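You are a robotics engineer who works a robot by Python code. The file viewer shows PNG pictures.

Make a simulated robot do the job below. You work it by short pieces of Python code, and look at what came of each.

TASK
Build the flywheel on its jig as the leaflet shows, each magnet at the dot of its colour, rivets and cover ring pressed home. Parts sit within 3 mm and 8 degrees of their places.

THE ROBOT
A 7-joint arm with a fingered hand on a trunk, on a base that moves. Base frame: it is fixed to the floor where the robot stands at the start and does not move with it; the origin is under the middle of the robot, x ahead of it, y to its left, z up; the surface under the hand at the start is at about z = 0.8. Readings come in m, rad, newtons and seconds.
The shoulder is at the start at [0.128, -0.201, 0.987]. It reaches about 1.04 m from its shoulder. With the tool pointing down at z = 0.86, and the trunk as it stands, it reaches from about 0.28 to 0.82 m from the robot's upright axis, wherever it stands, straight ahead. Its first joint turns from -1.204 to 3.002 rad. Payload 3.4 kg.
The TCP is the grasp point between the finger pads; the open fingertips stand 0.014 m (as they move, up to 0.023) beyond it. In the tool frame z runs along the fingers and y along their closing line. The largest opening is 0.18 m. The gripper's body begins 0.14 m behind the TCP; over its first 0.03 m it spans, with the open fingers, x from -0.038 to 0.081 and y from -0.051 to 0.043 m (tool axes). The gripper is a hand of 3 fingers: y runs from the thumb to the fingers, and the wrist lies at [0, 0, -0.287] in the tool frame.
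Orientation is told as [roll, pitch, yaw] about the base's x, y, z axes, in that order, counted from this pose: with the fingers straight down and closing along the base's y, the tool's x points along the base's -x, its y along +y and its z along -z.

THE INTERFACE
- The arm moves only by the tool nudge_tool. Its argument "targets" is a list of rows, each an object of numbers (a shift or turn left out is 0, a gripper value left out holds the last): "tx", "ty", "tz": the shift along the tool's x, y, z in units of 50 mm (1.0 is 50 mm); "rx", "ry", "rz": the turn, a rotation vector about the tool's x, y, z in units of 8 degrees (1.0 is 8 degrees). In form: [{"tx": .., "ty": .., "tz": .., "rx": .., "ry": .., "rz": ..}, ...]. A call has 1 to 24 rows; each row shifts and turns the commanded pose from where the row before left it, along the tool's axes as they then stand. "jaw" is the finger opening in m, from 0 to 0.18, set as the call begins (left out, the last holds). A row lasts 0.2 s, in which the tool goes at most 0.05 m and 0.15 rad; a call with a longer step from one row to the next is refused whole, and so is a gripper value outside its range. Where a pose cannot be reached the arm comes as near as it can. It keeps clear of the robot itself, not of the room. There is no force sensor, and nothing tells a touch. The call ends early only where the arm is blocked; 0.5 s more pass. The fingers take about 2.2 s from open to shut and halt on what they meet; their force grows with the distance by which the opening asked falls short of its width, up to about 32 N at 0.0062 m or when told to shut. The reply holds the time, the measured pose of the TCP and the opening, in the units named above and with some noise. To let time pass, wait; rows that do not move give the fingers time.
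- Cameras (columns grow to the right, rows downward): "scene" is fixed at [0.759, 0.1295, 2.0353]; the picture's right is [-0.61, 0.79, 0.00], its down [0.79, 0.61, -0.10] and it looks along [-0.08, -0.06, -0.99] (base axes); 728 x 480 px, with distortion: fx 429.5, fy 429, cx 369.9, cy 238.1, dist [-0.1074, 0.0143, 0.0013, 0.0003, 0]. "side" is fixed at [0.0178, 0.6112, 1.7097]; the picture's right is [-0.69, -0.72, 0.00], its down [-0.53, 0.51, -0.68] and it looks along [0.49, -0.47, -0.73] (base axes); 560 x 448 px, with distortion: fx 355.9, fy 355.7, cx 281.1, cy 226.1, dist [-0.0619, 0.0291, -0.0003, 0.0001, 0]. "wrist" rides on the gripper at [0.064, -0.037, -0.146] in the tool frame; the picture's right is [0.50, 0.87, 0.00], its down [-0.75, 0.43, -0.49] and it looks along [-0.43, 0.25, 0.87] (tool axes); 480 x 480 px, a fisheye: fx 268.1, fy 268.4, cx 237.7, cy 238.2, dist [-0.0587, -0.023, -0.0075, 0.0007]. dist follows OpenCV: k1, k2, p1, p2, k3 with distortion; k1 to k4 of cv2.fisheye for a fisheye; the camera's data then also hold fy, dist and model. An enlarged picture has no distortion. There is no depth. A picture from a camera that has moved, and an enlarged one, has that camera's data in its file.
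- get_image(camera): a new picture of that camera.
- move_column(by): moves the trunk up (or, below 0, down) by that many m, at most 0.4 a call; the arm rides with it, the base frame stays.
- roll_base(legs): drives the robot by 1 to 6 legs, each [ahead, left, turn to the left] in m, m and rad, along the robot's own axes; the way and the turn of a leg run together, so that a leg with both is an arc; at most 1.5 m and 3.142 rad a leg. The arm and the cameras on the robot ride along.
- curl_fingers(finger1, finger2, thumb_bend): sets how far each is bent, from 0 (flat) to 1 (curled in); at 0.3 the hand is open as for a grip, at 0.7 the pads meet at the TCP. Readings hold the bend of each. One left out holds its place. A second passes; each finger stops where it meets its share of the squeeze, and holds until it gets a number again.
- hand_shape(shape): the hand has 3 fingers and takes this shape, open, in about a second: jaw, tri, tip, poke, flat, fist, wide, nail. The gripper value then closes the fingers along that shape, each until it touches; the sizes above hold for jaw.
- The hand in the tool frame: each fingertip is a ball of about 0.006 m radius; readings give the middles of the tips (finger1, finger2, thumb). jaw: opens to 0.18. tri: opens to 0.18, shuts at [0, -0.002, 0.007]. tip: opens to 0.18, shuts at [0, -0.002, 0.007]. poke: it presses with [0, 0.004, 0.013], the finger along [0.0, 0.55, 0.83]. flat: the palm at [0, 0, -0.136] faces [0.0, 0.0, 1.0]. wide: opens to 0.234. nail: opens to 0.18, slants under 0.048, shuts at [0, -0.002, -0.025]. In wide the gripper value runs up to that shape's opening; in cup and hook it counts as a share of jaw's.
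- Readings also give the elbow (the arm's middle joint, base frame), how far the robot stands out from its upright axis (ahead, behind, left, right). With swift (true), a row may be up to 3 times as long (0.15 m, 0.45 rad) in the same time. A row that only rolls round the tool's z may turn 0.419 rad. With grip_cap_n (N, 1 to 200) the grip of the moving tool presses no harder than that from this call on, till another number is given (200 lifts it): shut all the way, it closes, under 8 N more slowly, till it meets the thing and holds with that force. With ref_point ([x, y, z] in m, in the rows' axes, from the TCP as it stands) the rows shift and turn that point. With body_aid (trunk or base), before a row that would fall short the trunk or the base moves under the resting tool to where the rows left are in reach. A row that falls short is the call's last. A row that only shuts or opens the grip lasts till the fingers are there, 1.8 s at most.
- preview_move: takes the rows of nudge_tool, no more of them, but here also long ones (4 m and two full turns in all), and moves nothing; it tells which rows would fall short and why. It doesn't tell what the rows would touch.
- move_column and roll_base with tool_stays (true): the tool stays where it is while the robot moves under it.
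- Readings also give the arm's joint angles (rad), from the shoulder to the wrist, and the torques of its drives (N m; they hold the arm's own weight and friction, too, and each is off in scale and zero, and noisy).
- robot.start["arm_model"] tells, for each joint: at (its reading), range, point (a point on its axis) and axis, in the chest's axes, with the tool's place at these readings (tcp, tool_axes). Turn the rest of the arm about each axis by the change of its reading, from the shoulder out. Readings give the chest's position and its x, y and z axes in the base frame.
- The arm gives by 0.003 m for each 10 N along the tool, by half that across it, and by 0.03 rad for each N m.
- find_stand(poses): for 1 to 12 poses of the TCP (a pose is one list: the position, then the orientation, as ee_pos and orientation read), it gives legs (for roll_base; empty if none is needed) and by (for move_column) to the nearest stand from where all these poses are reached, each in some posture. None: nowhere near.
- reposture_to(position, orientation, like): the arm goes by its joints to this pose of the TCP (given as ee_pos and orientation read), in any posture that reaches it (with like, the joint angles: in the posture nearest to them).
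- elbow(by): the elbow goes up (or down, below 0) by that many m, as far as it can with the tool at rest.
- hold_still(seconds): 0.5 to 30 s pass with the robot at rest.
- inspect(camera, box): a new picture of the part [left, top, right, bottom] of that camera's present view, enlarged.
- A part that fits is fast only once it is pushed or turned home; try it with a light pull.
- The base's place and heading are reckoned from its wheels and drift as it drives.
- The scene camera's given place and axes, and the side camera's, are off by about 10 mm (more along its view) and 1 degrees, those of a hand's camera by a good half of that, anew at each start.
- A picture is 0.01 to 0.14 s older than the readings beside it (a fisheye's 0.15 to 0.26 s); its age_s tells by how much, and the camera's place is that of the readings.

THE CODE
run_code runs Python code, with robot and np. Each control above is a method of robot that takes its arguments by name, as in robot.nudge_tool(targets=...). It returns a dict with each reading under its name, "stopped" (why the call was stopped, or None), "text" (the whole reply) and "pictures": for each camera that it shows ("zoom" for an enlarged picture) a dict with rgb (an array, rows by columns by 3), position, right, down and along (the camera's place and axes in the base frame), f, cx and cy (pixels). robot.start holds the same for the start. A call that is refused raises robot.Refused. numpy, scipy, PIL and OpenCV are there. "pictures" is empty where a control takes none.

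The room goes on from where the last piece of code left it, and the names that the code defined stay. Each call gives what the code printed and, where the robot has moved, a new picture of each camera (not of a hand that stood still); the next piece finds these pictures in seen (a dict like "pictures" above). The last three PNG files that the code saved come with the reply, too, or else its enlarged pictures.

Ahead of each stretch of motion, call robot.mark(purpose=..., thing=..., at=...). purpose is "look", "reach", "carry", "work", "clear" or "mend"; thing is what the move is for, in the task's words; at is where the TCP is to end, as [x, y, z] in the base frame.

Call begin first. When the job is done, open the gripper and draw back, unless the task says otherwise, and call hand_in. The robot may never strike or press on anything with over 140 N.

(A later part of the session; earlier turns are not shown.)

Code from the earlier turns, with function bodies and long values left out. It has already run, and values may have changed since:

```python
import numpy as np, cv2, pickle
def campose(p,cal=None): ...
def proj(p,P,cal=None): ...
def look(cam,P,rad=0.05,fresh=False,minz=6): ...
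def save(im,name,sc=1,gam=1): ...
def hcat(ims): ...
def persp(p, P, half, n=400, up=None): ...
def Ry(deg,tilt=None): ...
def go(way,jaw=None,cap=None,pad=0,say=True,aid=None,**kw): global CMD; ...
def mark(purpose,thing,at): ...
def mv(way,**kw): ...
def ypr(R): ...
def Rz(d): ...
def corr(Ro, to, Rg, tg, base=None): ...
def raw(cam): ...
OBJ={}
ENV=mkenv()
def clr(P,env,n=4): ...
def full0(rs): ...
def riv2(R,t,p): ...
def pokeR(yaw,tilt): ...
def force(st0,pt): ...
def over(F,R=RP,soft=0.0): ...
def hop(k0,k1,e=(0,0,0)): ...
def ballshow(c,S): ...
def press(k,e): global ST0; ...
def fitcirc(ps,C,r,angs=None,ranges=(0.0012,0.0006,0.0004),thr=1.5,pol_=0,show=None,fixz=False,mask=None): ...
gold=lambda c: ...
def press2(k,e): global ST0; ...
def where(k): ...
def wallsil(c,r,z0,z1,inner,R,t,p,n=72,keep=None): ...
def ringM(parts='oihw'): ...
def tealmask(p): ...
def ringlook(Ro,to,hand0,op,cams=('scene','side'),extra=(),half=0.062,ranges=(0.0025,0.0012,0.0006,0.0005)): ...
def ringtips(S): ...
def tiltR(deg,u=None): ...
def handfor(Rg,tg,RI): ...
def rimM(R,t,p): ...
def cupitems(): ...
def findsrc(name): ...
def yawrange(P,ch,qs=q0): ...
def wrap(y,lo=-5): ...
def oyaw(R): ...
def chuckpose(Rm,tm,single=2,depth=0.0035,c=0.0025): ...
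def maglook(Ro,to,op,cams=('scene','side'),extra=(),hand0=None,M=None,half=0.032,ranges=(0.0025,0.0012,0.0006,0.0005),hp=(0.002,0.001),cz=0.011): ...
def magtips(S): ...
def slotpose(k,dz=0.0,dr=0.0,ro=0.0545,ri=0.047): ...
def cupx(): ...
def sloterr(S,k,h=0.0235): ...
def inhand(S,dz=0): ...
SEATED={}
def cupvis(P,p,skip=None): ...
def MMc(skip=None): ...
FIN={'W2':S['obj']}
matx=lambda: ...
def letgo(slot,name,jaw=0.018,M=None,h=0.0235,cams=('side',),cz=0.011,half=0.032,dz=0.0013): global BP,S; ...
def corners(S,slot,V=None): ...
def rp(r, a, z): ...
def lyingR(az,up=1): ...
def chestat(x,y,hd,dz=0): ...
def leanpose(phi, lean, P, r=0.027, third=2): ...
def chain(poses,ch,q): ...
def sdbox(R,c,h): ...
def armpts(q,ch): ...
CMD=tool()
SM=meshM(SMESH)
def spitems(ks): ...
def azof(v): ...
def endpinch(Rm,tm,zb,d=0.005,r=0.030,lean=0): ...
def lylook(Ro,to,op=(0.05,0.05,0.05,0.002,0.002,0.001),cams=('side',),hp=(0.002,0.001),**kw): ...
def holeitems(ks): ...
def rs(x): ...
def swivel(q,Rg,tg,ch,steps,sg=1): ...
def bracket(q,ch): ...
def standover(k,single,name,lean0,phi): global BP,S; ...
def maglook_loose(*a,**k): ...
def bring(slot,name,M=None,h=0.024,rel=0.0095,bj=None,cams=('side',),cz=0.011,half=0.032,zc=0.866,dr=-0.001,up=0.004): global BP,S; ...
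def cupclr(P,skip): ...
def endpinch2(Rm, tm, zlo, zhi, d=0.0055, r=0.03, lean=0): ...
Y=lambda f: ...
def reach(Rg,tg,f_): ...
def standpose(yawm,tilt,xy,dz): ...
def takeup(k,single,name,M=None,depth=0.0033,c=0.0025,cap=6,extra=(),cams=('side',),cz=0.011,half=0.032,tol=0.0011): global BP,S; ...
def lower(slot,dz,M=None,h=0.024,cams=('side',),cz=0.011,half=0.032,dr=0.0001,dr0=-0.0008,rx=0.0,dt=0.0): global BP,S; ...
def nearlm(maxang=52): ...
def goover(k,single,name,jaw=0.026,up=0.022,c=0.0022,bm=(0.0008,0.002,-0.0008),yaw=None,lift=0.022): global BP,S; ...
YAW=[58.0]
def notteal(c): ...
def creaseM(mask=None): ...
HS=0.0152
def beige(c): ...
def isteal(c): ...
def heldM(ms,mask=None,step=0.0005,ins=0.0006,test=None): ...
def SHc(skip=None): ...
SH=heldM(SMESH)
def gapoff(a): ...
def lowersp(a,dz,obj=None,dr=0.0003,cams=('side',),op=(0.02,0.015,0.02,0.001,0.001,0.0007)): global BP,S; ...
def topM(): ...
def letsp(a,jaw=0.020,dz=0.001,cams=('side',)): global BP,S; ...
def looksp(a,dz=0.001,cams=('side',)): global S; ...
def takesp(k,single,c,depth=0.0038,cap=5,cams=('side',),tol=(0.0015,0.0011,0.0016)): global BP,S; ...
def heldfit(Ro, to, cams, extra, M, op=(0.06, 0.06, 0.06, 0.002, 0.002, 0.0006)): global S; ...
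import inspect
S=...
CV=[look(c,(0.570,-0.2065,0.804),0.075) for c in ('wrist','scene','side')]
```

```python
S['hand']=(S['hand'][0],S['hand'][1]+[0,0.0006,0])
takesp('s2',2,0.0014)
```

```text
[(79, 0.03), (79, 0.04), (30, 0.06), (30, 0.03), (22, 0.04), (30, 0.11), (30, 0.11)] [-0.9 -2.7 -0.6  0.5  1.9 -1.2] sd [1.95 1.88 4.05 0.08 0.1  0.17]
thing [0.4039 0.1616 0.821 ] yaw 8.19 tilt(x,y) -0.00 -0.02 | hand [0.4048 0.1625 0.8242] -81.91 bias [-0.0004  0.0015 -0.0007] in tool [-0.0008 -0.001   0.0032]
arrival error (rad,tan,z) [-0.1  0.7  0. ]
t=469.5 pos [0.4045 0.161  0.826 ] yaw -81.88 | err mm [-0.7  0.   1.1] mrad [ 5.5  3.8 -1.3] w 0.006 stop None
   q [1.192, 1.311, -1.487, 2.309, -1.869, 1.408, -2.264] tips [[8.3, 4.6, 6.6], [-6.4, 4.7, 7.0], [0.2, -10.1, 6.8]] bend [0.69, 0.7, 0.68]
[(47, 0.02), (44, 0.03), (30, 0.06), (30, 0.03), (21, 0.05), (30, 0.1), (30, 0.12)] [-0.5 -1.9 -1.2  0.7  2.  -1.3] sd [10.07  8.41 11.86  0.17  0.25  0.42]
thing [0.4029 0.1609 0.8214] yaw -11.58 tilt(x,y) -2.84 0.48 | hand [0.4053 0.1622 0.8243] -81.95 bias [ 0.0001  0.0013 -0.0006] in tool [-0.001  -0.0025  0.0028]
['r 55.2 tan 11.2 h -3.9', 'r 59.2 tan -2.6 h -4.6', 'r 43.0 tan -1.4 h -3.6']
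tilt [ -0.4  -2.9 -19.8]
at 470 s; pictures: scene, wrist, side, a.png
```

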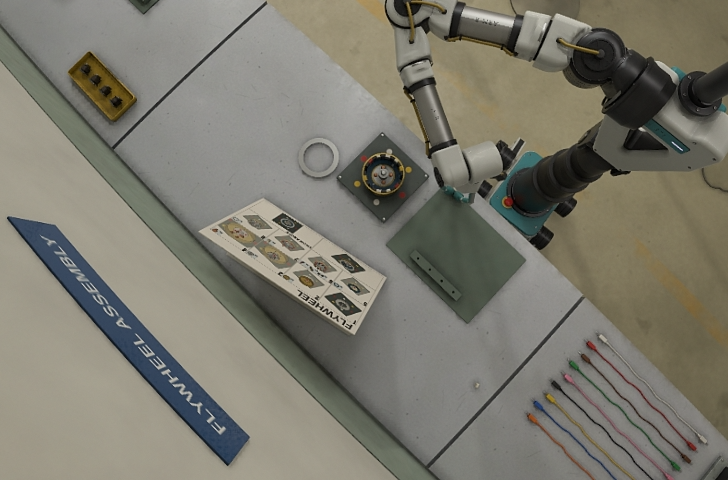

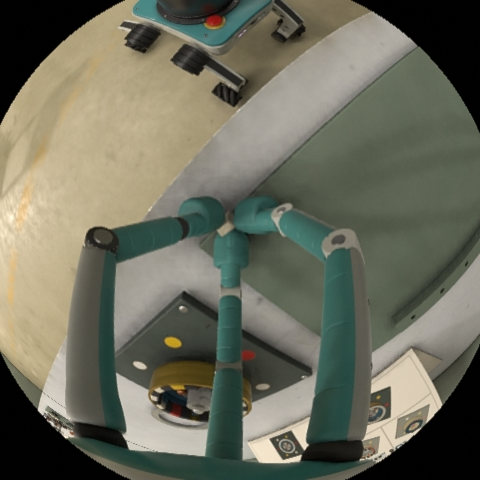

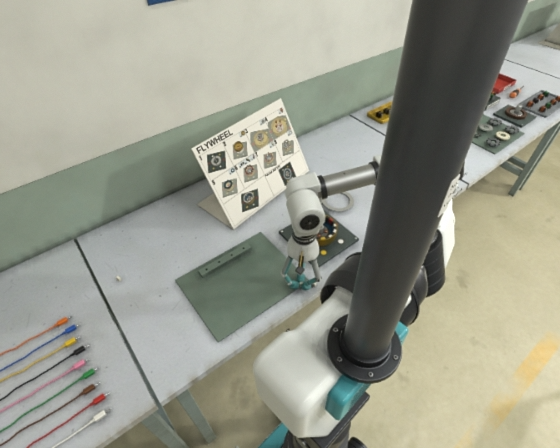

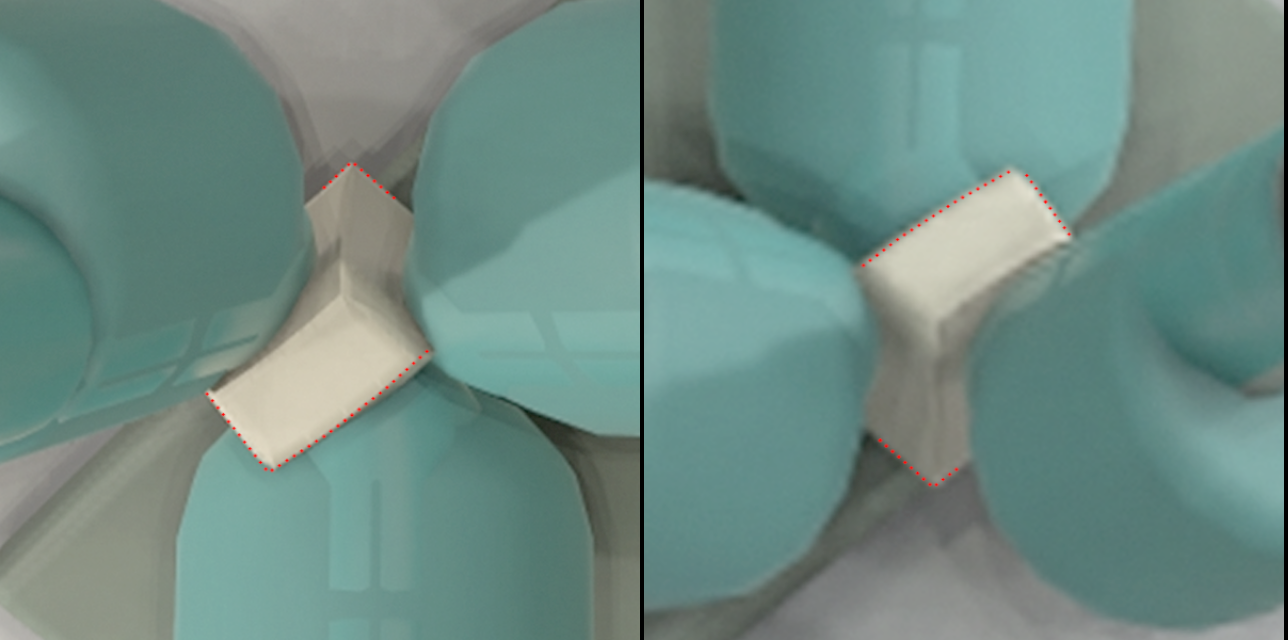

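```python
bring(300,'spacer',M=SHc(),h=HS,cz=0.007,half=0.02,up=0.0055,dr=-0.0005,rel=0.012,bj=(-0.0002,0.0013,-0.0010))
```

```text
t=472.6 pos [ 0.5237 -0.0731  0.8762] yaw -136.16 | err mm [ 0.2 -1.1 -0.2] mrad [-1.3 -2.   2.6] w 0.0074 stop None
   q [1.213, 1.51, -1.328, 1.667, -1.564, 1.428, -2.185] tips [[7.0, 3.7, 5.9], [-7.6, 3.9, 7.0], [-0.6, -9.6, 5.9]] bend [0.7, 0.69, 0.68]
[(40, 0.04), (1, 0.1), (64, 0.04), (21, 0.22), (22, 0.06), (30, 0.08)] [ 1.9  2.5 -0.7  0.1  1.5 -0.6] sd [16.76 32.5  17.4   0.21  0.33  0.6 ]
thing [ 0.5211 -0.0731  0.8731] yaw -76.04 tilt(x,y) -1.76 -7.27 | hand [ 0.5234 -0.0727  0.8745] -136.20 bias [-0.     -0.0007 -0.0019] in tool [-0.0019 -0.0013  0.0015]
['r 51.9 tan 9.9 h -5.1', 'r 58.4 tan -2.7 h -4.9', 'r 43.3 tan -3.3 h -4.7']
slot 300 top (rad,tan,z) [ 2.92 -1.13 21.1 ] bottom [1.35 0.08 6.03] rot (about rad,tan,z) [  4.04   6.33 -10.08]
at 473 s; pictures: scene, wrist, side, a.png
```

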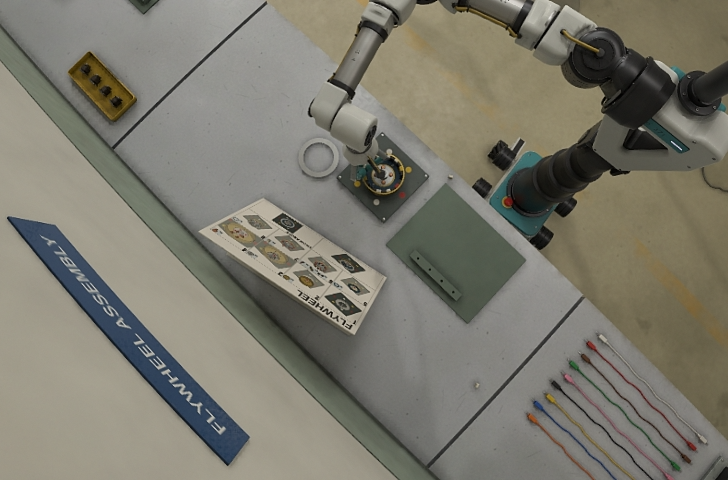

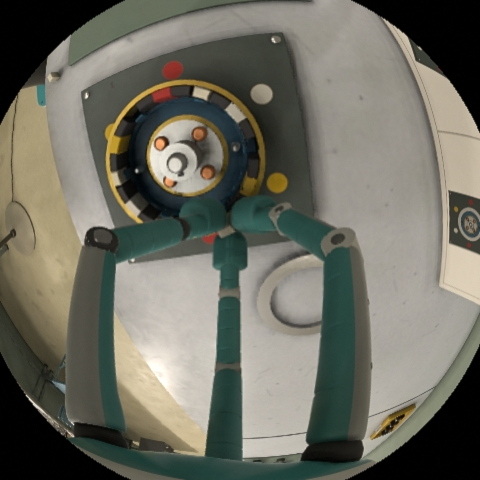

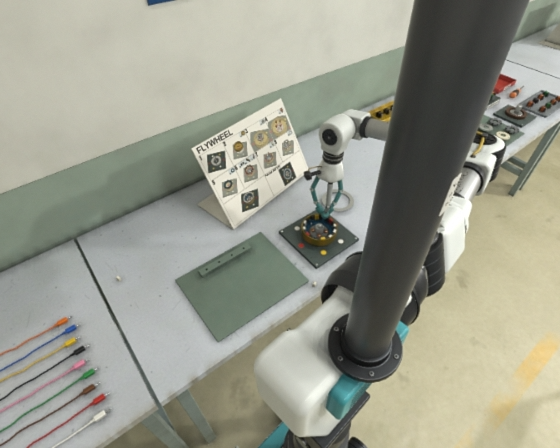

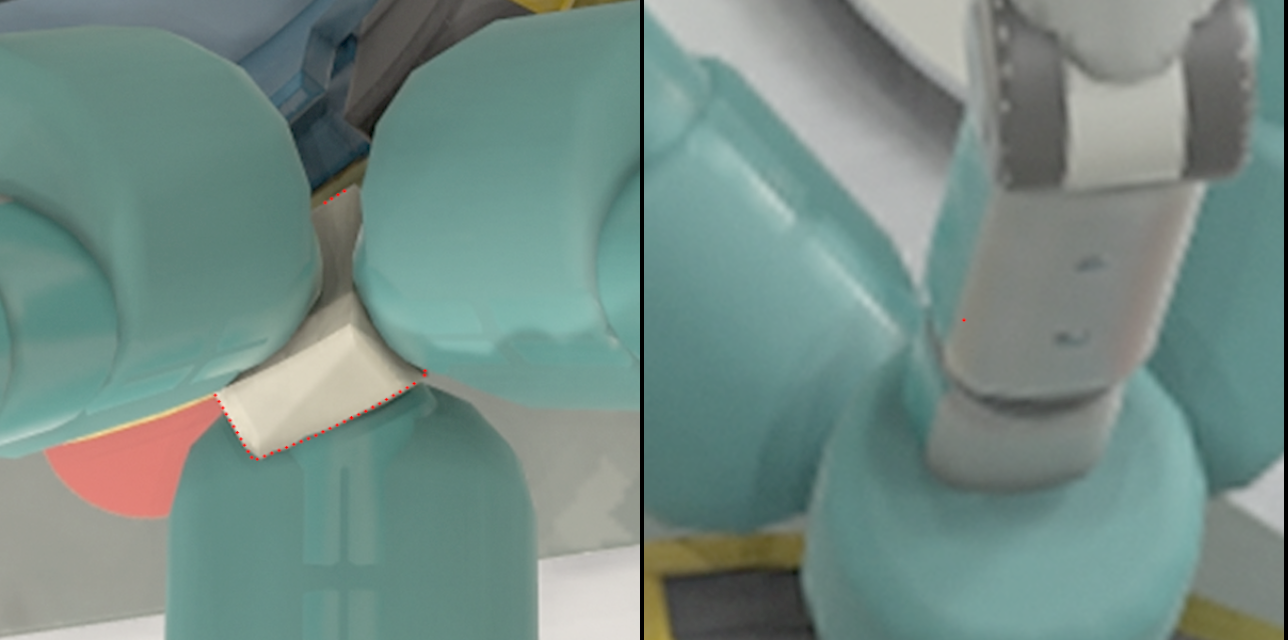

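```python
S1=S
raw('scene'); to=S['obj'][1]
ps=[look('wrist',to-[0,0,0.007],0.014),look('scene',to-[0,0,0.007],0.03)]
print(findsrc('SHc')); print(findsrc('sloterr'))
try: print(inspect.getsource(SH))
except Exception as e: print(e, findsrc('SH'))
save(hcat([persp(ps[0],to-[0,0,0.007],0.014,800)['rgb'],cv2.resize(ps[1]['rgb'],(800,800))]),'a.png',gam=0.7)
```

```text
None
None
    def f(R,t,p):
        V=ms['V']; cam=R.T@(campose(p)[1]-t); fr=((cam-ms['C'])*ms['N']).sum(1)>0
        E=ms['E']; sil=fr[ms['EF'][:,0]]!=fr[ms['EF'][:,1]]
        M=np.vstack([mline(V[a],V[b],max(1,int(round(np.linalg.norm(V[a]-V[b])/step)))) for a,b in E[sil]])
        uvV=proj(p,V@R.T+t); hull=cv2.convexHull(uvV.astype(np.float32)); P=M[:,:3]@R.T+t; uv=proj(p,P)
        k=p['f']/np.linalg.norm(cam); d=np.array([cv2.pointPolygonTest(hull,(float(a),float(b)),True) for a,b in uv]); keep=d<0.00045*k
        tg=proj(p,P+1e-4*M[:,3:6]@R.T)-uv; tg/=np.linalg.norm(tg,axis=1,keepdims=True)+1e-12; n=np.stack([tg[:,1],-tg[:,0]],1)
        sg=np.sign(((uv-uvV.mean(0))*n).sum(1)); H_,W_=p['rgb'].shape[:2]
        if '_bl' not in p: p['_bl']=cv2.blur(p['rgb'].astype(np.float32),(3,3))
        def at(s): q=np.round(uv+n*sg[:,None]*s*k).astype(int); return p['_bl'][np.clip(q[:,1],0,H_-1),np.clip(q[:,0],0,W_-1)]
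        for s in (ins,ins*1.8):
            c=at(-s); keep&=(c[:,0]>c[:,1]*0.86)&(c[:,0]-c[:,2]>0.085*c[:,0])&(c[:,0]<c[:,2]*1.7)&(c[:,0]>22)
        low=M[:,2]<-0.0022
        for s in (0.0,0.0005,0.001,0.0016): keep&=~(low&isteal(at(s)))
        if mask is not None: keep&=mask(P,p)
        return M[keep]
at 473 s; pictures: a.png
```

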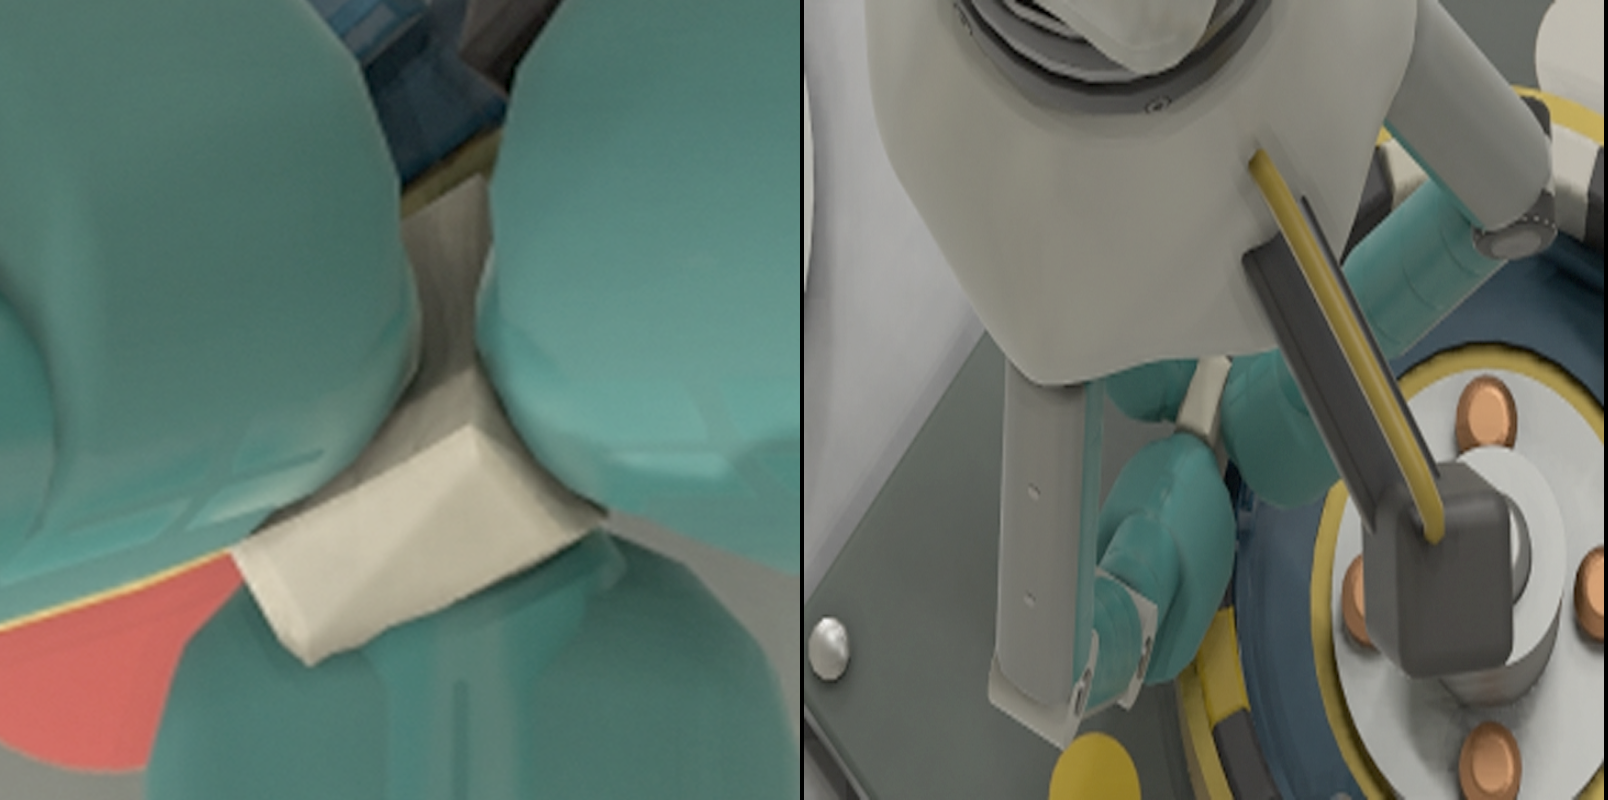

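```python
S=maglook(*S1['obj'],(0.15,0.15,0.1,0.002,0.002,0.002),cams=('scene',),extra=cupx,M=SH,cz=0.007,half=0.014,ranges=(0.001,0.0006,0.0005),hand0=S1['hand'][1])
magtips(S); sloterr(S,300,HS); print(np.round(np.degrees(S['sd'][6:9]),1))
```

```text
[(39, 0.03), (34, 0.1), (64, 0.08), (30, 0.12), (30, 0.07), (22, 0.24), (21, 0.05), (30, 0.1)] [ 1.8  1.9 -1.3 -0.   1.5 -0.6] sd [13.37 37.13 14.65  0.14  0.13  0.36]
thing [ 0.5216 -0.0719  0.8757] yaw -76.73 tilt(x,y) -2.81 -6.64 | hand [ 0.5233 -0.0727  0.8746] -136.24 bias [-0.0002 -0.0007 -0.0019] in tool [-0.0006 -0.0019 -0.001 ]
['r 52.8 tan 8.8 h -7.6', 'r 59.7 tan -3.8 h -7.3', 'r 44.6 tan -4.5 h -6.9']
slot 300 top (rad,tan,z) [ 2.06 -0.2  23.67] bottom [0.76 1.2  8.6 ] rot (about rad,tan,z) [  4.8    5.42 -10.77]
[0.8 2.1 0.8]
at 473 s; pictures: a.png
```

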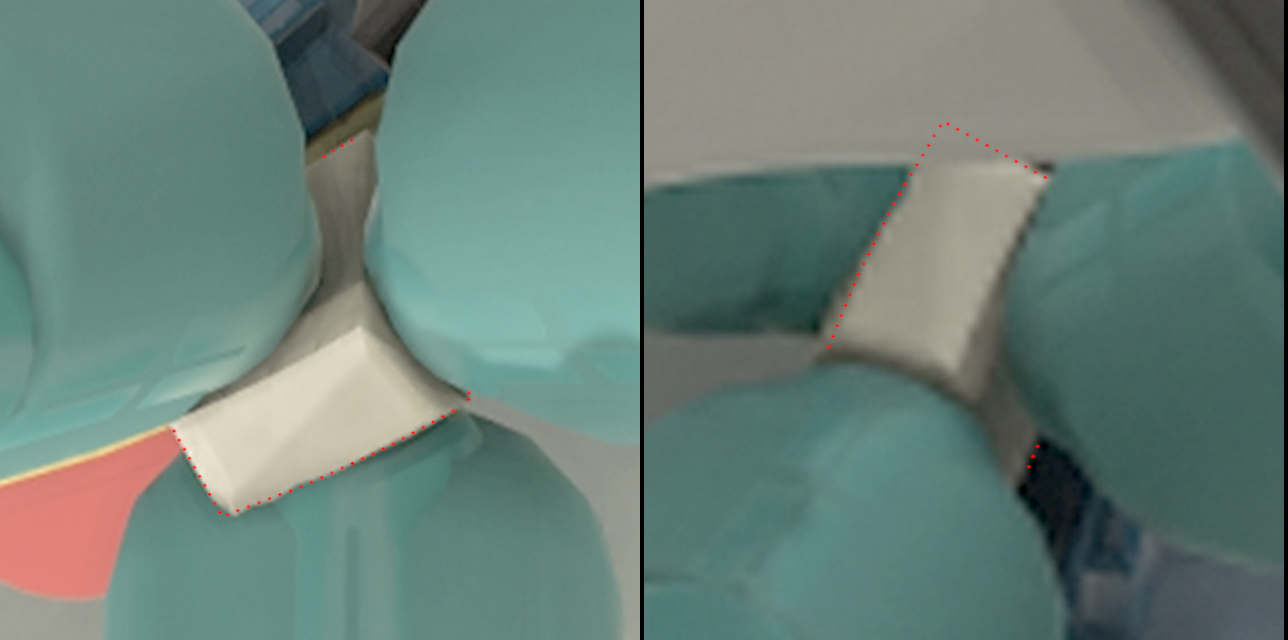

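```python
def SHs(R,t,p):
    M=SH(R,t,p)
    if p['cam']!='scene' or len(M)==0: return M
    P=M[:,:3]@R.T+t; uv=proj(p,P); c=proj(p,(t-R[:,2]*0.004)[None])[0]; k=p['f']/np.linalg.norm(campose(p)[1]-t)
    d=(uv-c); d/=np.linalg.norm(d,axis=1,keepdims=True); q=np.round(uv+d*0.0016*k).astype(int); H_,W_=p['rgb'].shape[:2]
    col=p['_bl'][np.clip(q[:,1],0,H_-1),np.clip(q[:,0],0,W_-1)]
    return M[isteal(col)|(col.max(1)<45)]
S=maglook(*S1['obj'],(0.1,0.1,0.1,0.001,0.001,0.001),cams=('scene',),extra=cupx,M=SHs,cz=0.007,half=0.014,ranges=(0.0008,0.0006,0.0005),hand0=S1['hand'][1])
magtips(S); sloterr(S,300,HS); print(np.round(np.degrees(S['sd'][6:9]),1))
```

```text
[(39, 0.03), (16, 0.16), (64, 0.09), (30, 0.11), (30, 0.07), (22, 0.21), (24, 0.05), (30, 0.1)] [ 1.2  1.6 -1.6 -0.1  1.5 -0.6] sd [13.78 38.23 16.24  0.17  0.17  0.39]
thing [ 0.5214 -0.0722  0.8749] yaw -76.95 tilt(x,y) -1.93 -6.76 | hand [ 0.5232 -0.0727  0.8746] -136.25 bias [-0.0002 -0.0007 -0.0019] in tool [-0.001  -0.0017 -0.0002]
['r 52.4 tan 9.2 h -6.7', 'r 59.3 tan -3.3 h -6.6', 'r 44.2 tan -4.1 h -6.2']
slot 300 top (rad,tan,z) [ 2.27 -0.53 22.86] bottom [0.84 0.67 7.77] rot (about rad,tan,z) [  3.99   5.82 -10.99]
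[0.8 2.2 0.9]
at 473 s; pictures: a.png
```

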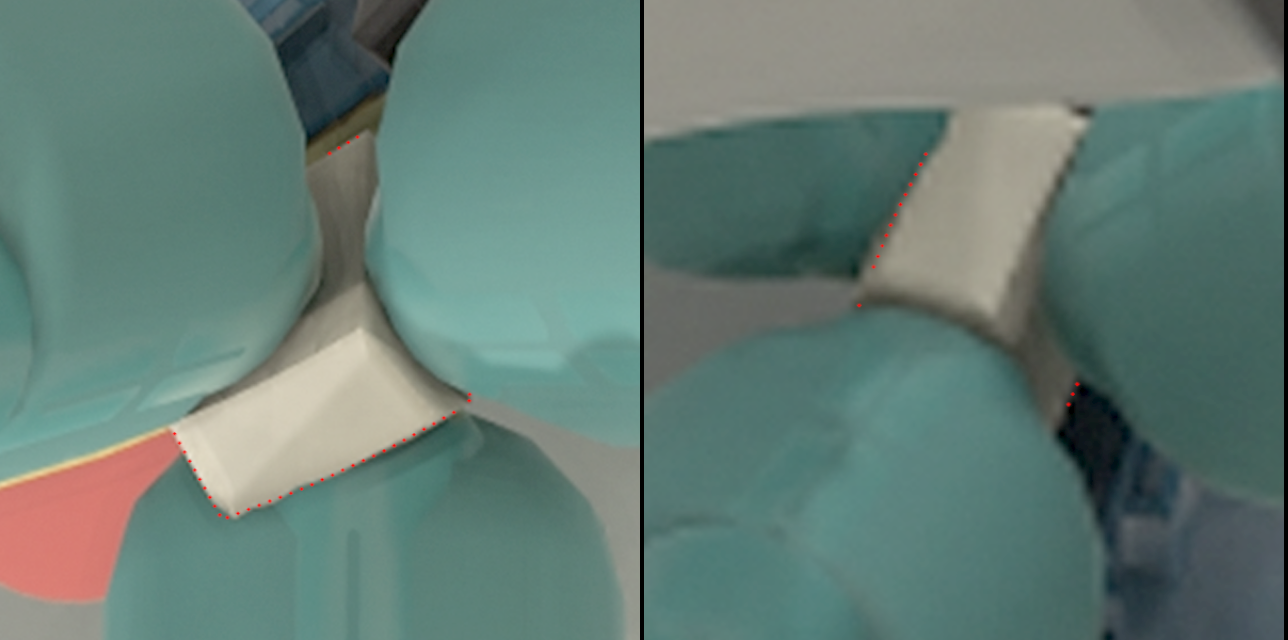

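```python
S=S1; BP=S['hand'][1]-CMD[1]; Ro,to=S['obj']
Rs,ts=slotpose(300,dz=HS+0.0038,dr=-0.0003); w=corr(Ro,to,Rs,ts+Rs[:,1]*gapoff(300)); print(gapoff(300),ypr(w[1]))
mv([(w[0]+BP,w[1],0.15)],pad=3)
S=maglook(*inhand(S),(0.06,0.06,0.04,0.0012,0.0012,0.001),cams=('side',),extra=cupx,hand0=CMD[1]+BP,M=SHc(),cz=0.007,half=0.018,ranges=(0.0015,0.001,0.0006,0.0005))
magtips(S); sloterr(S,300,HS)
```

```text
-0.0007615860626137127 yaw -100.44 tilt(x,y) -2.09 -4.83
t=475.5 pos [ 0.522  -0.07    0.8748] yaw -126.36 | err mm [-0.4 -1.7  0.6] mrad [ 3.   4.8 -0.6] w 0.0065 stop None
   q [1.229, 1.464, -1.318, 1.737, -1.705, 1.51, -2.229] tips [[7.1, 4.0, 7.3], [-7.6, 3.9, 7.0], [-0.1, -8.7, 6.9]] bend [0.7, 0.69, 0.68]
[(40, 0.04), (2, 0.08), (57, 0.1), (30, 0.12), (27, 0.06), (16, 0.21), (26, 0.06), (30, 0.08)] [ 0.7  0.  -2.8 -0.3  1.6 -0.7] sd [18.61 31.62 19.17  0.17  0.38  0.52]
thing [ 0.5193 -0.0696  0.8718] yaw -67.68 tilt(x,y) -0.58 -0.39 | hand [ 0.5218 -0.0689  0.8732] -126.46 bias [-0.0006 -0.0005 -0.001 ] in tool [-0.0019 -0.0016  0.0015]
['r 52.2 tan 10.1 h -6.6', 'r 58.8 tan -2.4 h -4.8', 'r 44.2 tan -2.6 h -5.6']
slot 300 top (rad,tan,z) [-1.01 -1.33 19.82] bottom [-1.04 -1.15  4.62] rot (about rad,tan,z) [ 0.69  0.13 -1.74]
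at 476 s; pictures: scene, wrist, side, a.png
```

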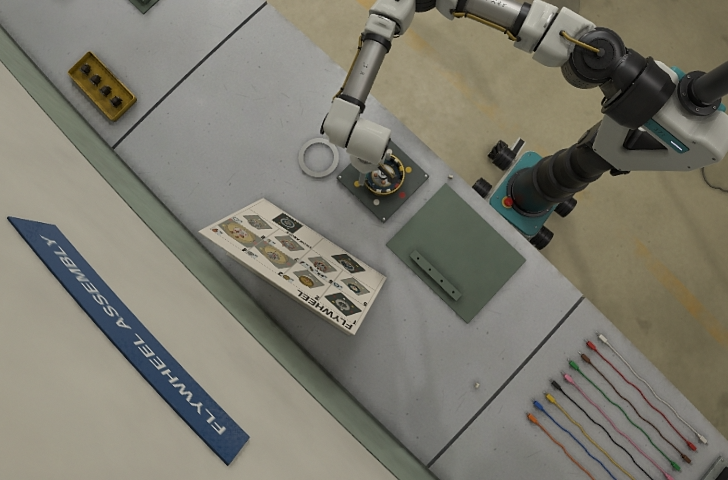

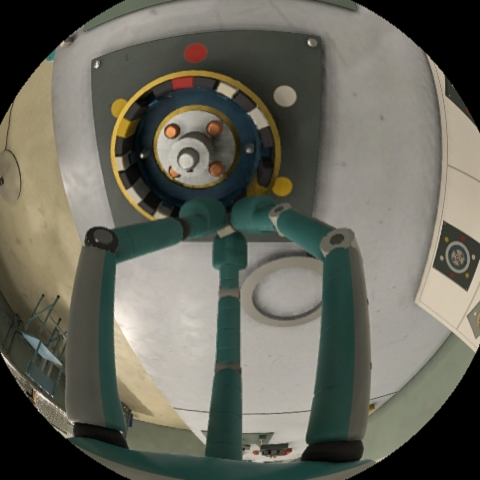

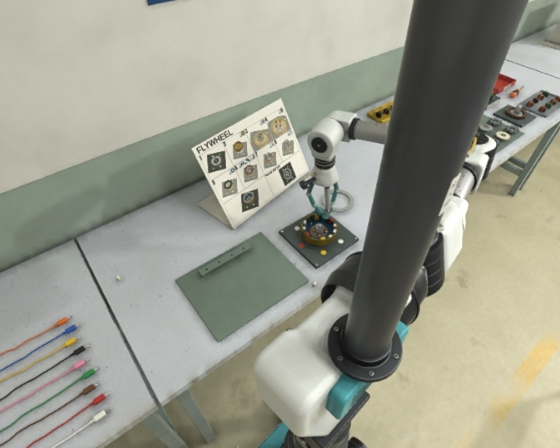

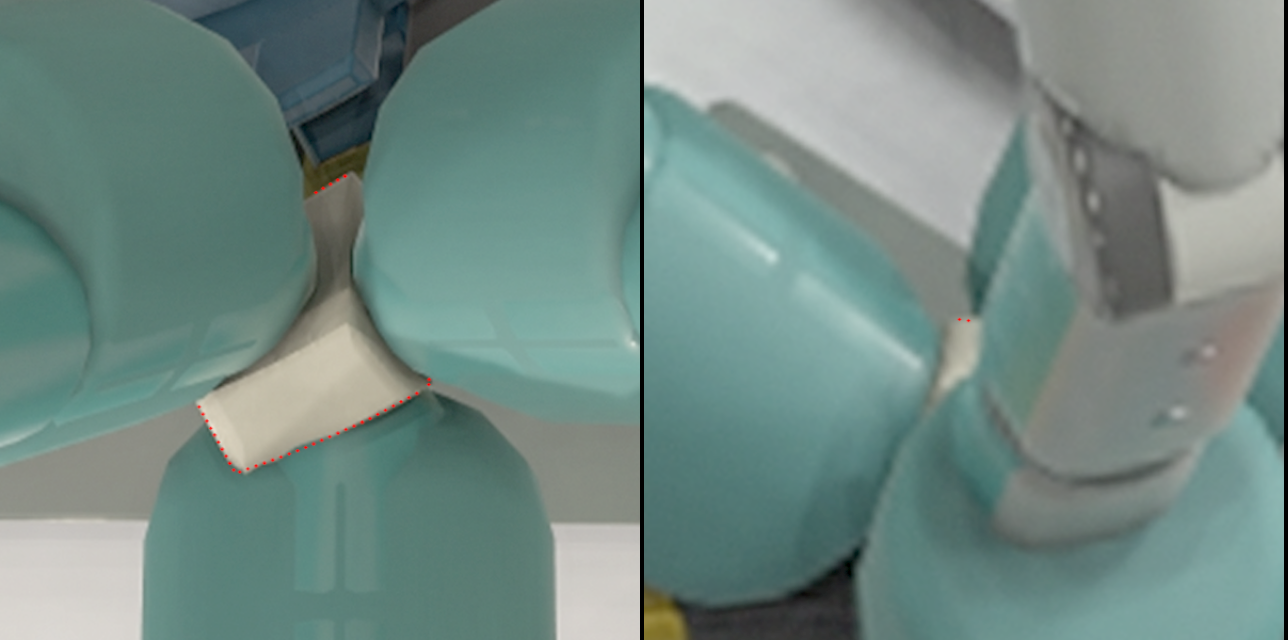

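```python
BP=S['hand'][1]-CMD[1]; Ro,to=S['obj']; Rs,ts=slotpose(300)
d=Rs[:,0]*0.0011+Rs[:,1]*0.0003; Rn=Rz(1.2)@CMD[0]
go([(CMD[1]+d*0.8+[0,0,-0.002],Rn,0.08),(CMD[1]+d+[0,0,-0.0064],Rn,0.06)],pad=3,rnd=0.001)
S=maglook(*inhand(S),(0.02,0.02,0.02,0.0007,0.0007,0.0005),cams=('side',),extra=cupx,hand0=CMD[1]+BP,M=SHc(),cz=0.005,half=0.018,ranges=(0.0015,0.001,0.0006,0.0005))
magtips(S); sloterr(S,300,HS)
```

```text
t=477.0 pos [ 0.5228 -0.0704  0.8675] yaw -125.39 | err mm [-0.3 -1.2 -0.3] mrad [ 4.9  5.9 -4.7] w 0.0065 stop None
   q [1.218, 1.459, -1.323, 1.728, -1.709, 1.496, -2.248] tips [[7.1, 4.0, 7.3], [-7.6, 3.9, 7.0], [-0.1, -8.7, 6.9]] bend [0.7, 0.69, 0.68]
[(40, 0.04), (14, 0.23), (57, 0.11), (30, 0.09), (17, 0.18), (24, 0.05), (30, 0.07)] [ 1.4 -1.1 -1.4  0.   1.5 -0.4] sd [10.69 15.43 11.69  0.08  0.14  0.22]
thing [ 0.5202 -0.0711  0.8644] yaw -66.88 tilt(x,y) -1.24 -1.36 | hand [ 0.523  -0.0695  0.8669] -125.42 bias [-0.0001 -0.0003 -0.0009] in tool [-0.0027 -0.0014  0.0028]
['r 51.7 tan 10.7 h -5.6', 'r 58.1 tan -1.8 h -3.6', 'r 43.5 tan -2.0 h -4.5']
slot 300 top (rad,tan,z) [ 0.8 -1.2 12.4] bottom [ 0.6  -0.75 -2.79] rot (about rad,tan,z) [ 1.68  0.75 -0.94]
at 477 s; pictures: scene, wrist, side, a.png
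```

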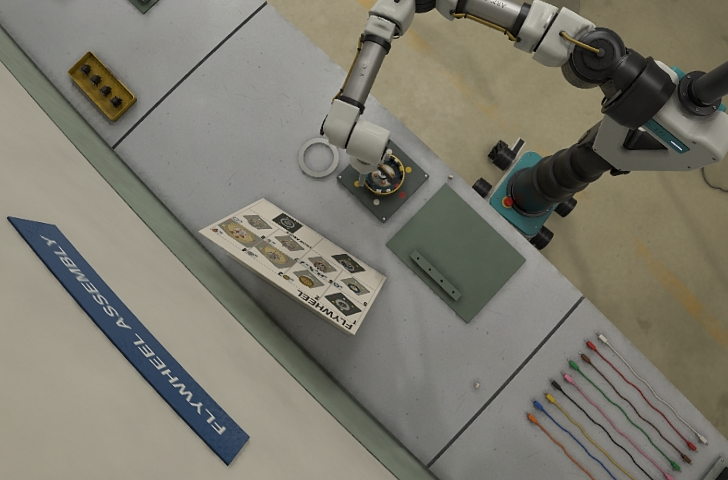

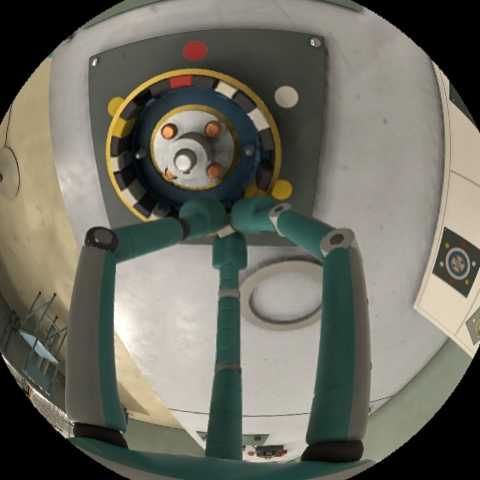

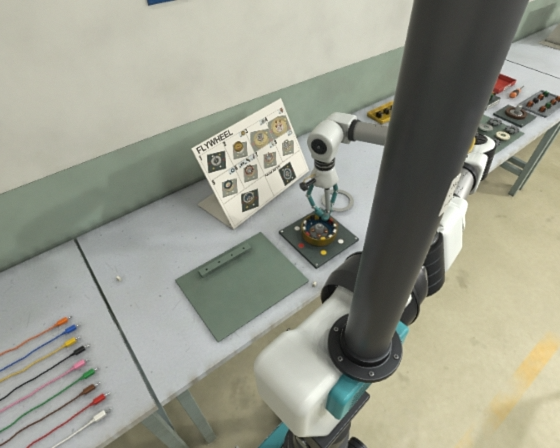

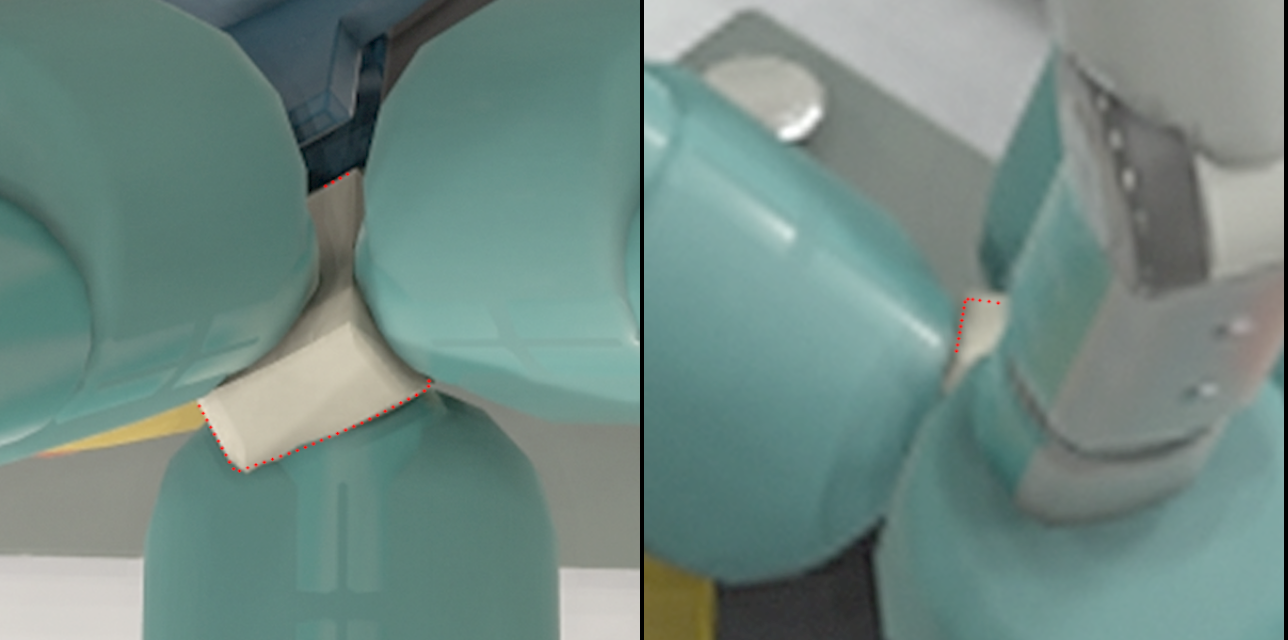

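```python
letsp(300)
```

```text
t=478.6 pos [ 0.5233 -0.0699  0.8687] yaw -125.39 | err mm [ 0.2 -0.7  0.9] mrad [ 4.9  5.9 -4.7] w 0.0211 stop None
   q [1.22, 1.461, -1.321, 1.728, -1.707, 1.496, -2.25] tips [[15.2, 9.5, 6.6], [-14.7, 7.6, 7.3], [-0.4, -15.3, 7.0]] bend [0.65, 0.65, 0.65]
[(47, 0.02), (1, 0.22), (65, 0.06), (30, 0.11), (21, 0.25), (26, 0.06), (30, 0.08)] [ 0.3 -0.3 -1.2 -0.5  1.5 -0.6] sd [18.02 14.75  9.77  0.12  0.33  0.56]
thing [ 0.5201 -0.0705  0.8526] yaw -66.29 tilt(x,y) -0.24 -0.05 | hand [ 0.523  -0.0697  0.8676] -125.43 bias [-0.0002 -0.0005 -0.0002] in tool [-0.001  -0.0021  0.0151]
['r 55.8 tan 20.4 h 7.1', 'r 65.9 tan -6.2 h 9.1', 'r 39.1 tan -5.7 h 7.8']
slot 300 top (rad,tan,z) [ 0.17 -1.04  0.63] bottom [  0.18  -0.97 -14.57] rot (about rad,tan,z) [ 0.24 -0.05 -0.35]
at 479 s; pictures: scene, wrist, side, a.png
```

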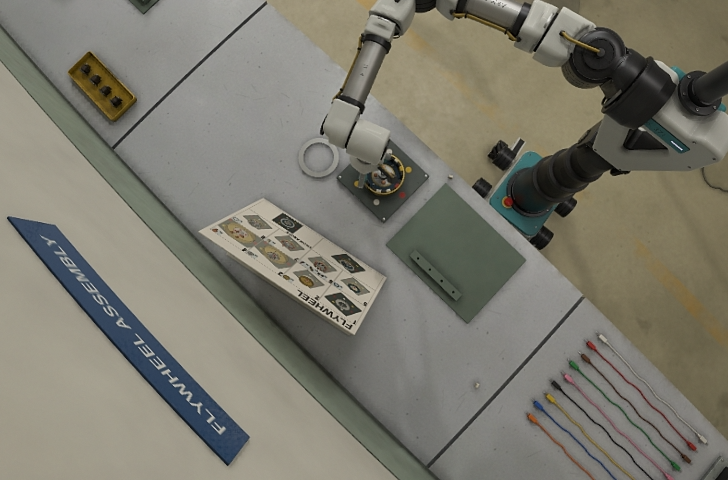

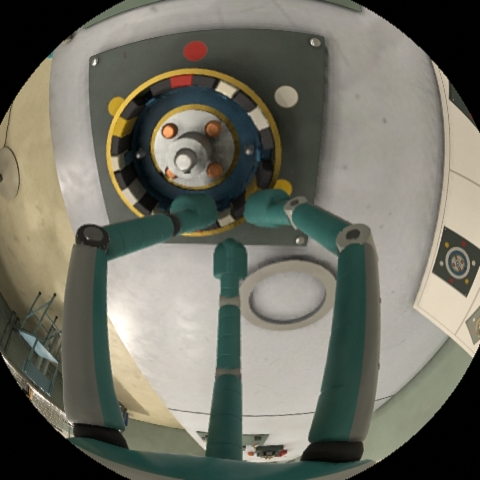

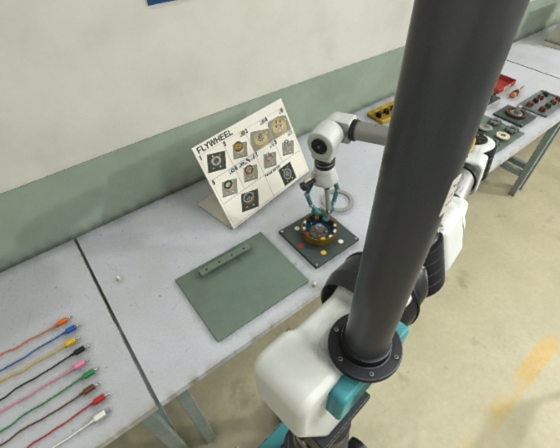

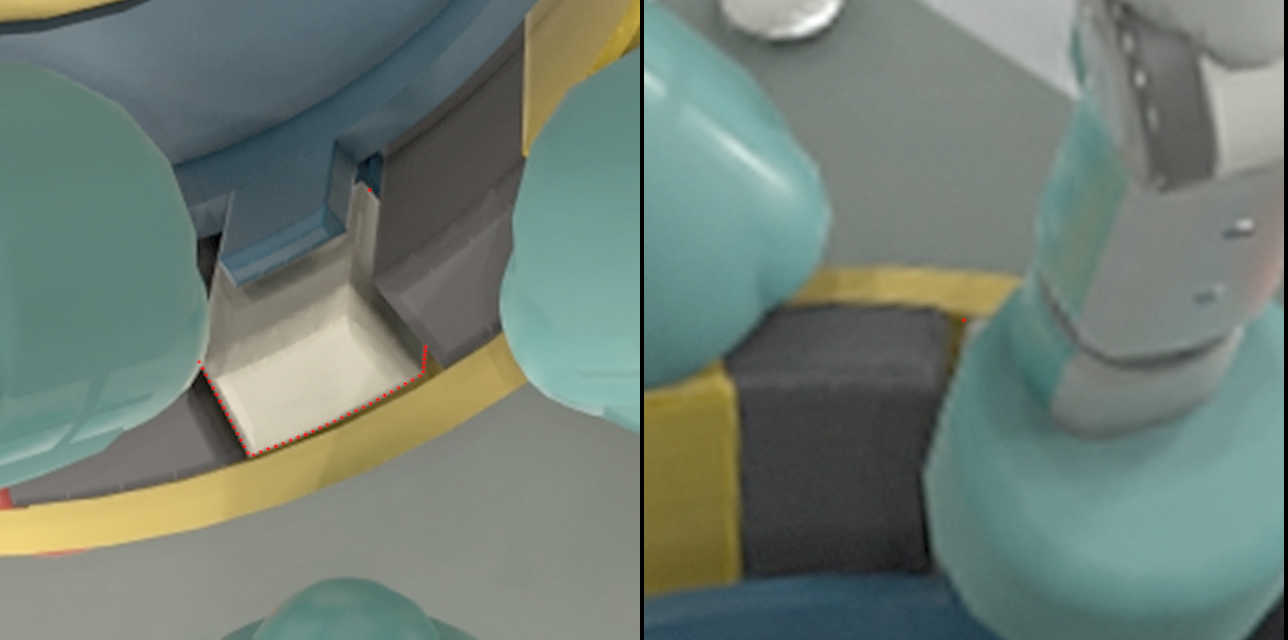

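```python
SEATED[300]=6.6; FIN[300]=S['obj']; ENV.pop('s2',None); YAW[0]=234.6
_chuck0=chuckpose
def chuckpose(Rm,tm,single=2,depth=0.0035,c=0.0025):
    if single not in ('A','B'): return _chuck0(Rm,tm,single,depth,c)
    y=wrap(oyaw(Rm)+(0 if single=='A' else 180)); R=Ry(y)
    return R,np.asarray(tm)+[0,0,-depth]-R@np.array([0,0.0048,0.007]),y
Rg,tg,y=chuckpose(*OBJ['s1'],single='B',depth=0.0038)
print(tg,y,OBJ['s1'][1])
for r in (0.019,0.017,0.011): print(r,clr(full0([r]*3)@Rg.T+tg,ENV))
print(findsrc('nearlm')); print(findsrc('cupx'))
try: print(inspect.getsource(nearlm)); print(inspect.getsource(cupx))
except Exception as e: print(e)
print(np.round((np.array([[8,4.8,7],[-8,4.8,7],[0,-6,7]])/1000@Rg.T+tg-OBJ['s1'][1])@OBJ['s1'][0]*1000,1))
```

```text
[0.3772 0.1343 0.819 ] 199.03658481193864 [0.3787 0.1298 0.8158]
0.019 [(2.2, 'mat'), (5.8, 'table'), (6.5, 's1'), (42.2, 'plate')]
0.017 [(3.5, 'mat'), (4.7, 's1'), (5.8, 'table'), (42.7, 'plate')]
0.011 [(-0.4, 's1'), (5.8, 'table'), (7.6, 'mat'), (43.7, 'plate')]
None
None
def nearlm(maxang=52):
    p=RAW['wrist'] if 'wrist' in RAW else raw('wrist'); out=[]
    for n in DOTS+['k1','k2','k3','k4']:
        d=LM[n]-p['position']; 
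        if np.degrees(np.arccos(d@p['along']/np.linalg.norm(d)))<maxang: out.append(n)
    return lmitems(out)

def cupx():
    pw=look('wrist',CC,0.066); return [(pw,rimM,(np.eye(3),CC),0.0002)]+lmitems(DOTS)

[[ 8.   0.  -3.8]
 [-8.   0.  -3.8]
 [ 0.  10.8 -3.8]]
at 479 s; pictures: none, as the robot has not moved
```

```python
goover('s1','B','spacer',jaw=0.0235,bm=(-0.0002,0.0008,-0.0007),yaw=199)
```

```text
goal [0.3772 0.1343 0.8193] yaw 234.6 -> 199.03658481193864 [(3.3, 'mat'), (5.4, 's1'), (6.1, 'table'), (42.6, 'plate')]
t=481.4 pos [0.3753 0.1313 0.8424] yaw -161.06 | err mm [-2.1 -2.2  0.4] mrad [-1.3  0.6 -1.7] w 0.0228 stop None
   q [1.068, 1.449, -1.36, 2.381, -1.859, 1.398, -0.951] tips [[16.1, 10.1, 8.0], [-14.9, 8.3, 8.0], [0.2, -17.7, 6.6]] bend [0.64, 0.65, 0.64]
[(57, 0.05), (41, 0.05), (30, 0.05), (30, 0.05)] [ 0.2 -1.6  0.5  0.1  2.  -0.1] sd [ 2.81  2.7  10.09  0.11  0.12  0.23]
thing [0.3788 0.1294 0.8155] yaw 19.35 tilt(x,y) -0.08 -0.02 | hand [0.3757 0.1338 0.842 ] -161.00 bias [-0.0017  0.0002  0.    ] in tool [0.0015 0.0051 0.0266]
['r 65.5 tan -5.1 h 18.6', 'r 34.5 tan -3.1 h 18.6', 'r 54.6 tan 22.8 h 19.9']
at 481 s; pictures: scene, wrist, side, a.png
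```

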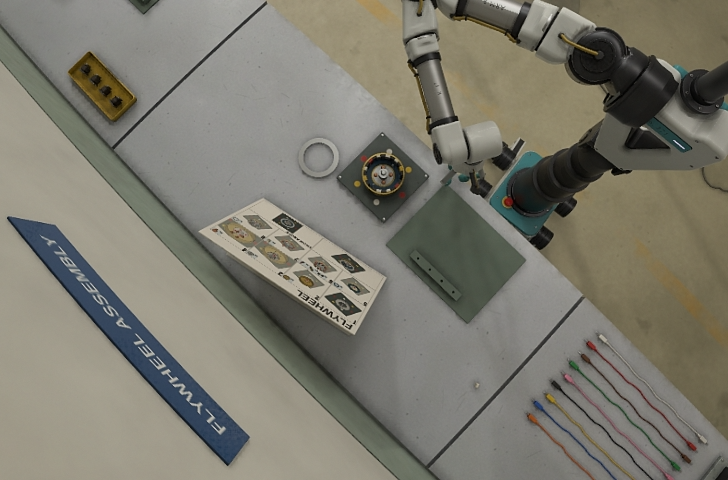

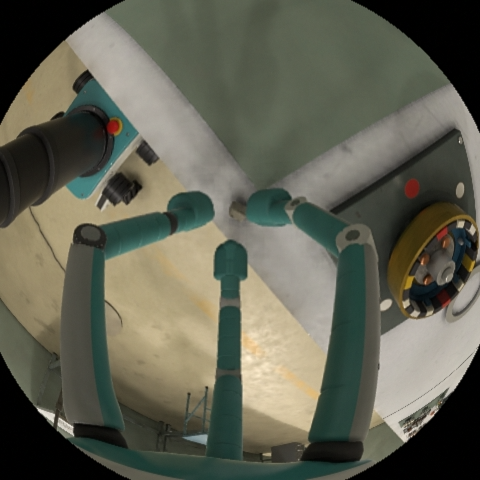

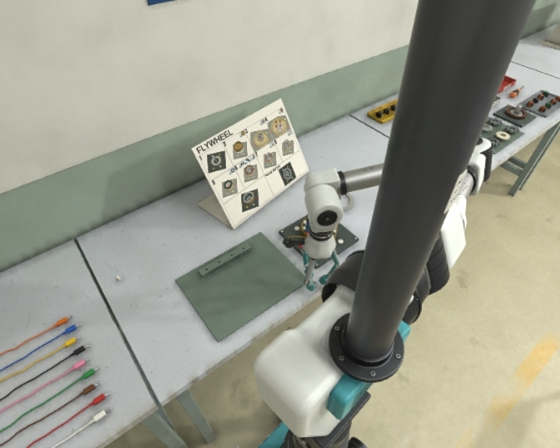

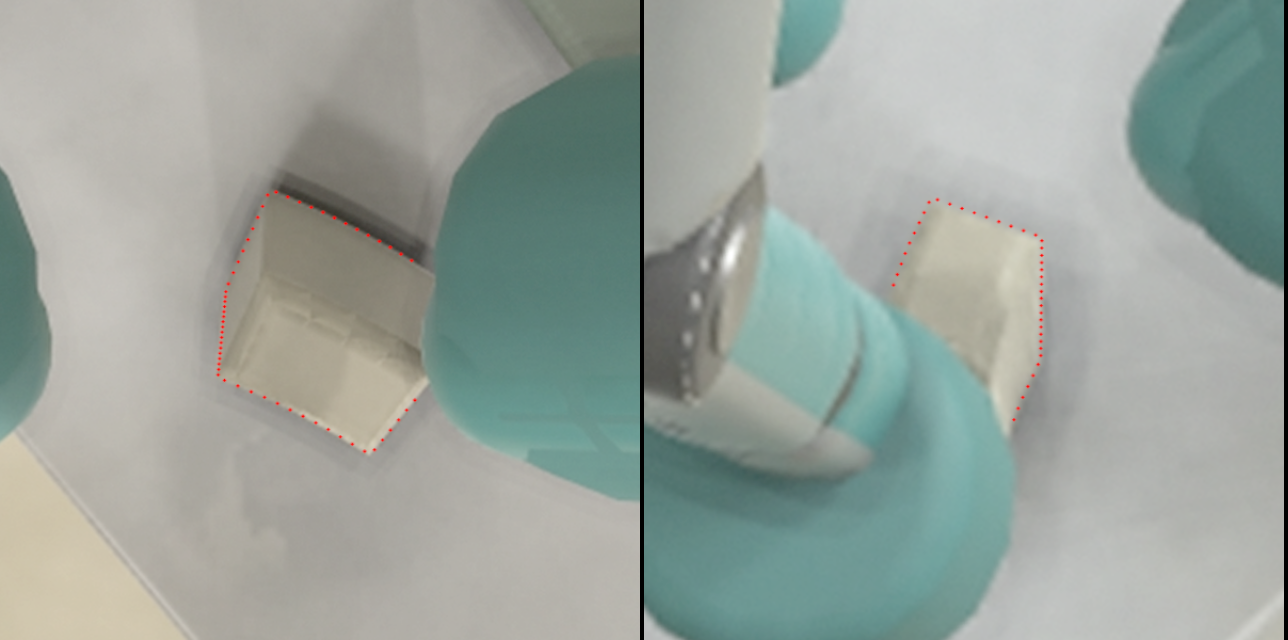

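```python
k='s1'
OBJ[k]=(Rz(oyaw(S['obj'][0])),S['obj'][1].copy()); BP=S['hand'][1]-CMD[1]+[0.0009,0.001,0]
Rg,tg,y=chuckpose(*OBJ[k],single='B',depth=0.0036)
mark('reach','spacer',tg)
mv([(tg+[0,0,0.012],Rg,0.5),(tg,Rg,0.3)],pad=2)
S=maglook(*OBJ[k],(0.002,0.002,0.005,0.0003,0.0003,0.0002),cams=('side',),extra=nearlm,hand0=CMD[1]+BP,M=SM,cz=0.007,half=0.02,hp=(0.002,0.0012))
Rg,tg,y=chuckpose(Rz(oyaw(S['obj'][0])),S['obj'][1],single='B',depth=0.0036)
e=S['hand'][1]-tg; el=OBJ[k][0].T@e; print('arrival error (rad,tan,z)',np.round(el*1000,1)); BP=S['hand'][1]-CMD[1]; magtips(S)
```

```text
t=482.4 pos [0.3775 0.1316 0.8196] yaw -160.49 | err mm [-0.5 -1.1  0.8] mrad [0.3 2.2 2.9] w 0.0228 stop None
   q [0.991, 1.435, -1.333, 2.36, -1.902, 1.37, -0.96] tips [[16.1, 10.1, 8.0], [-14.9, 8.3, 8.0], [0.2, -17.7, 6.6]] bend [0.64, 0.65, 0.64]
[(77, 0.04), (79, 0.09), (30, 0.06), (30, 0.03)] [ 0.4 -2.3 -1.  -0.8  3.4  0.5] sd [1.94 1.92 4.44 0.09 0.1  0.17]
thing [0.3788 0.1295 0.8154] yaw 19.24 tilt(x,y) -0.04 -0.01 | hand [0.376  0.1343 0.8196] -160.53 bias [-0.002   0.0016  0.0007] in tool [0.0011 0.0055 0.0041]
arrival error (rad,tan,z) [-1.1  0.7  0.8]
['r 66.0 tan -4.6 h -3.9', 'r 34.9 tan -2.9 h -3.8', 'r 54.9 tan 23.2 h -2.4']
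at 482 s; pictures: scene, wrist, side, a.png
```

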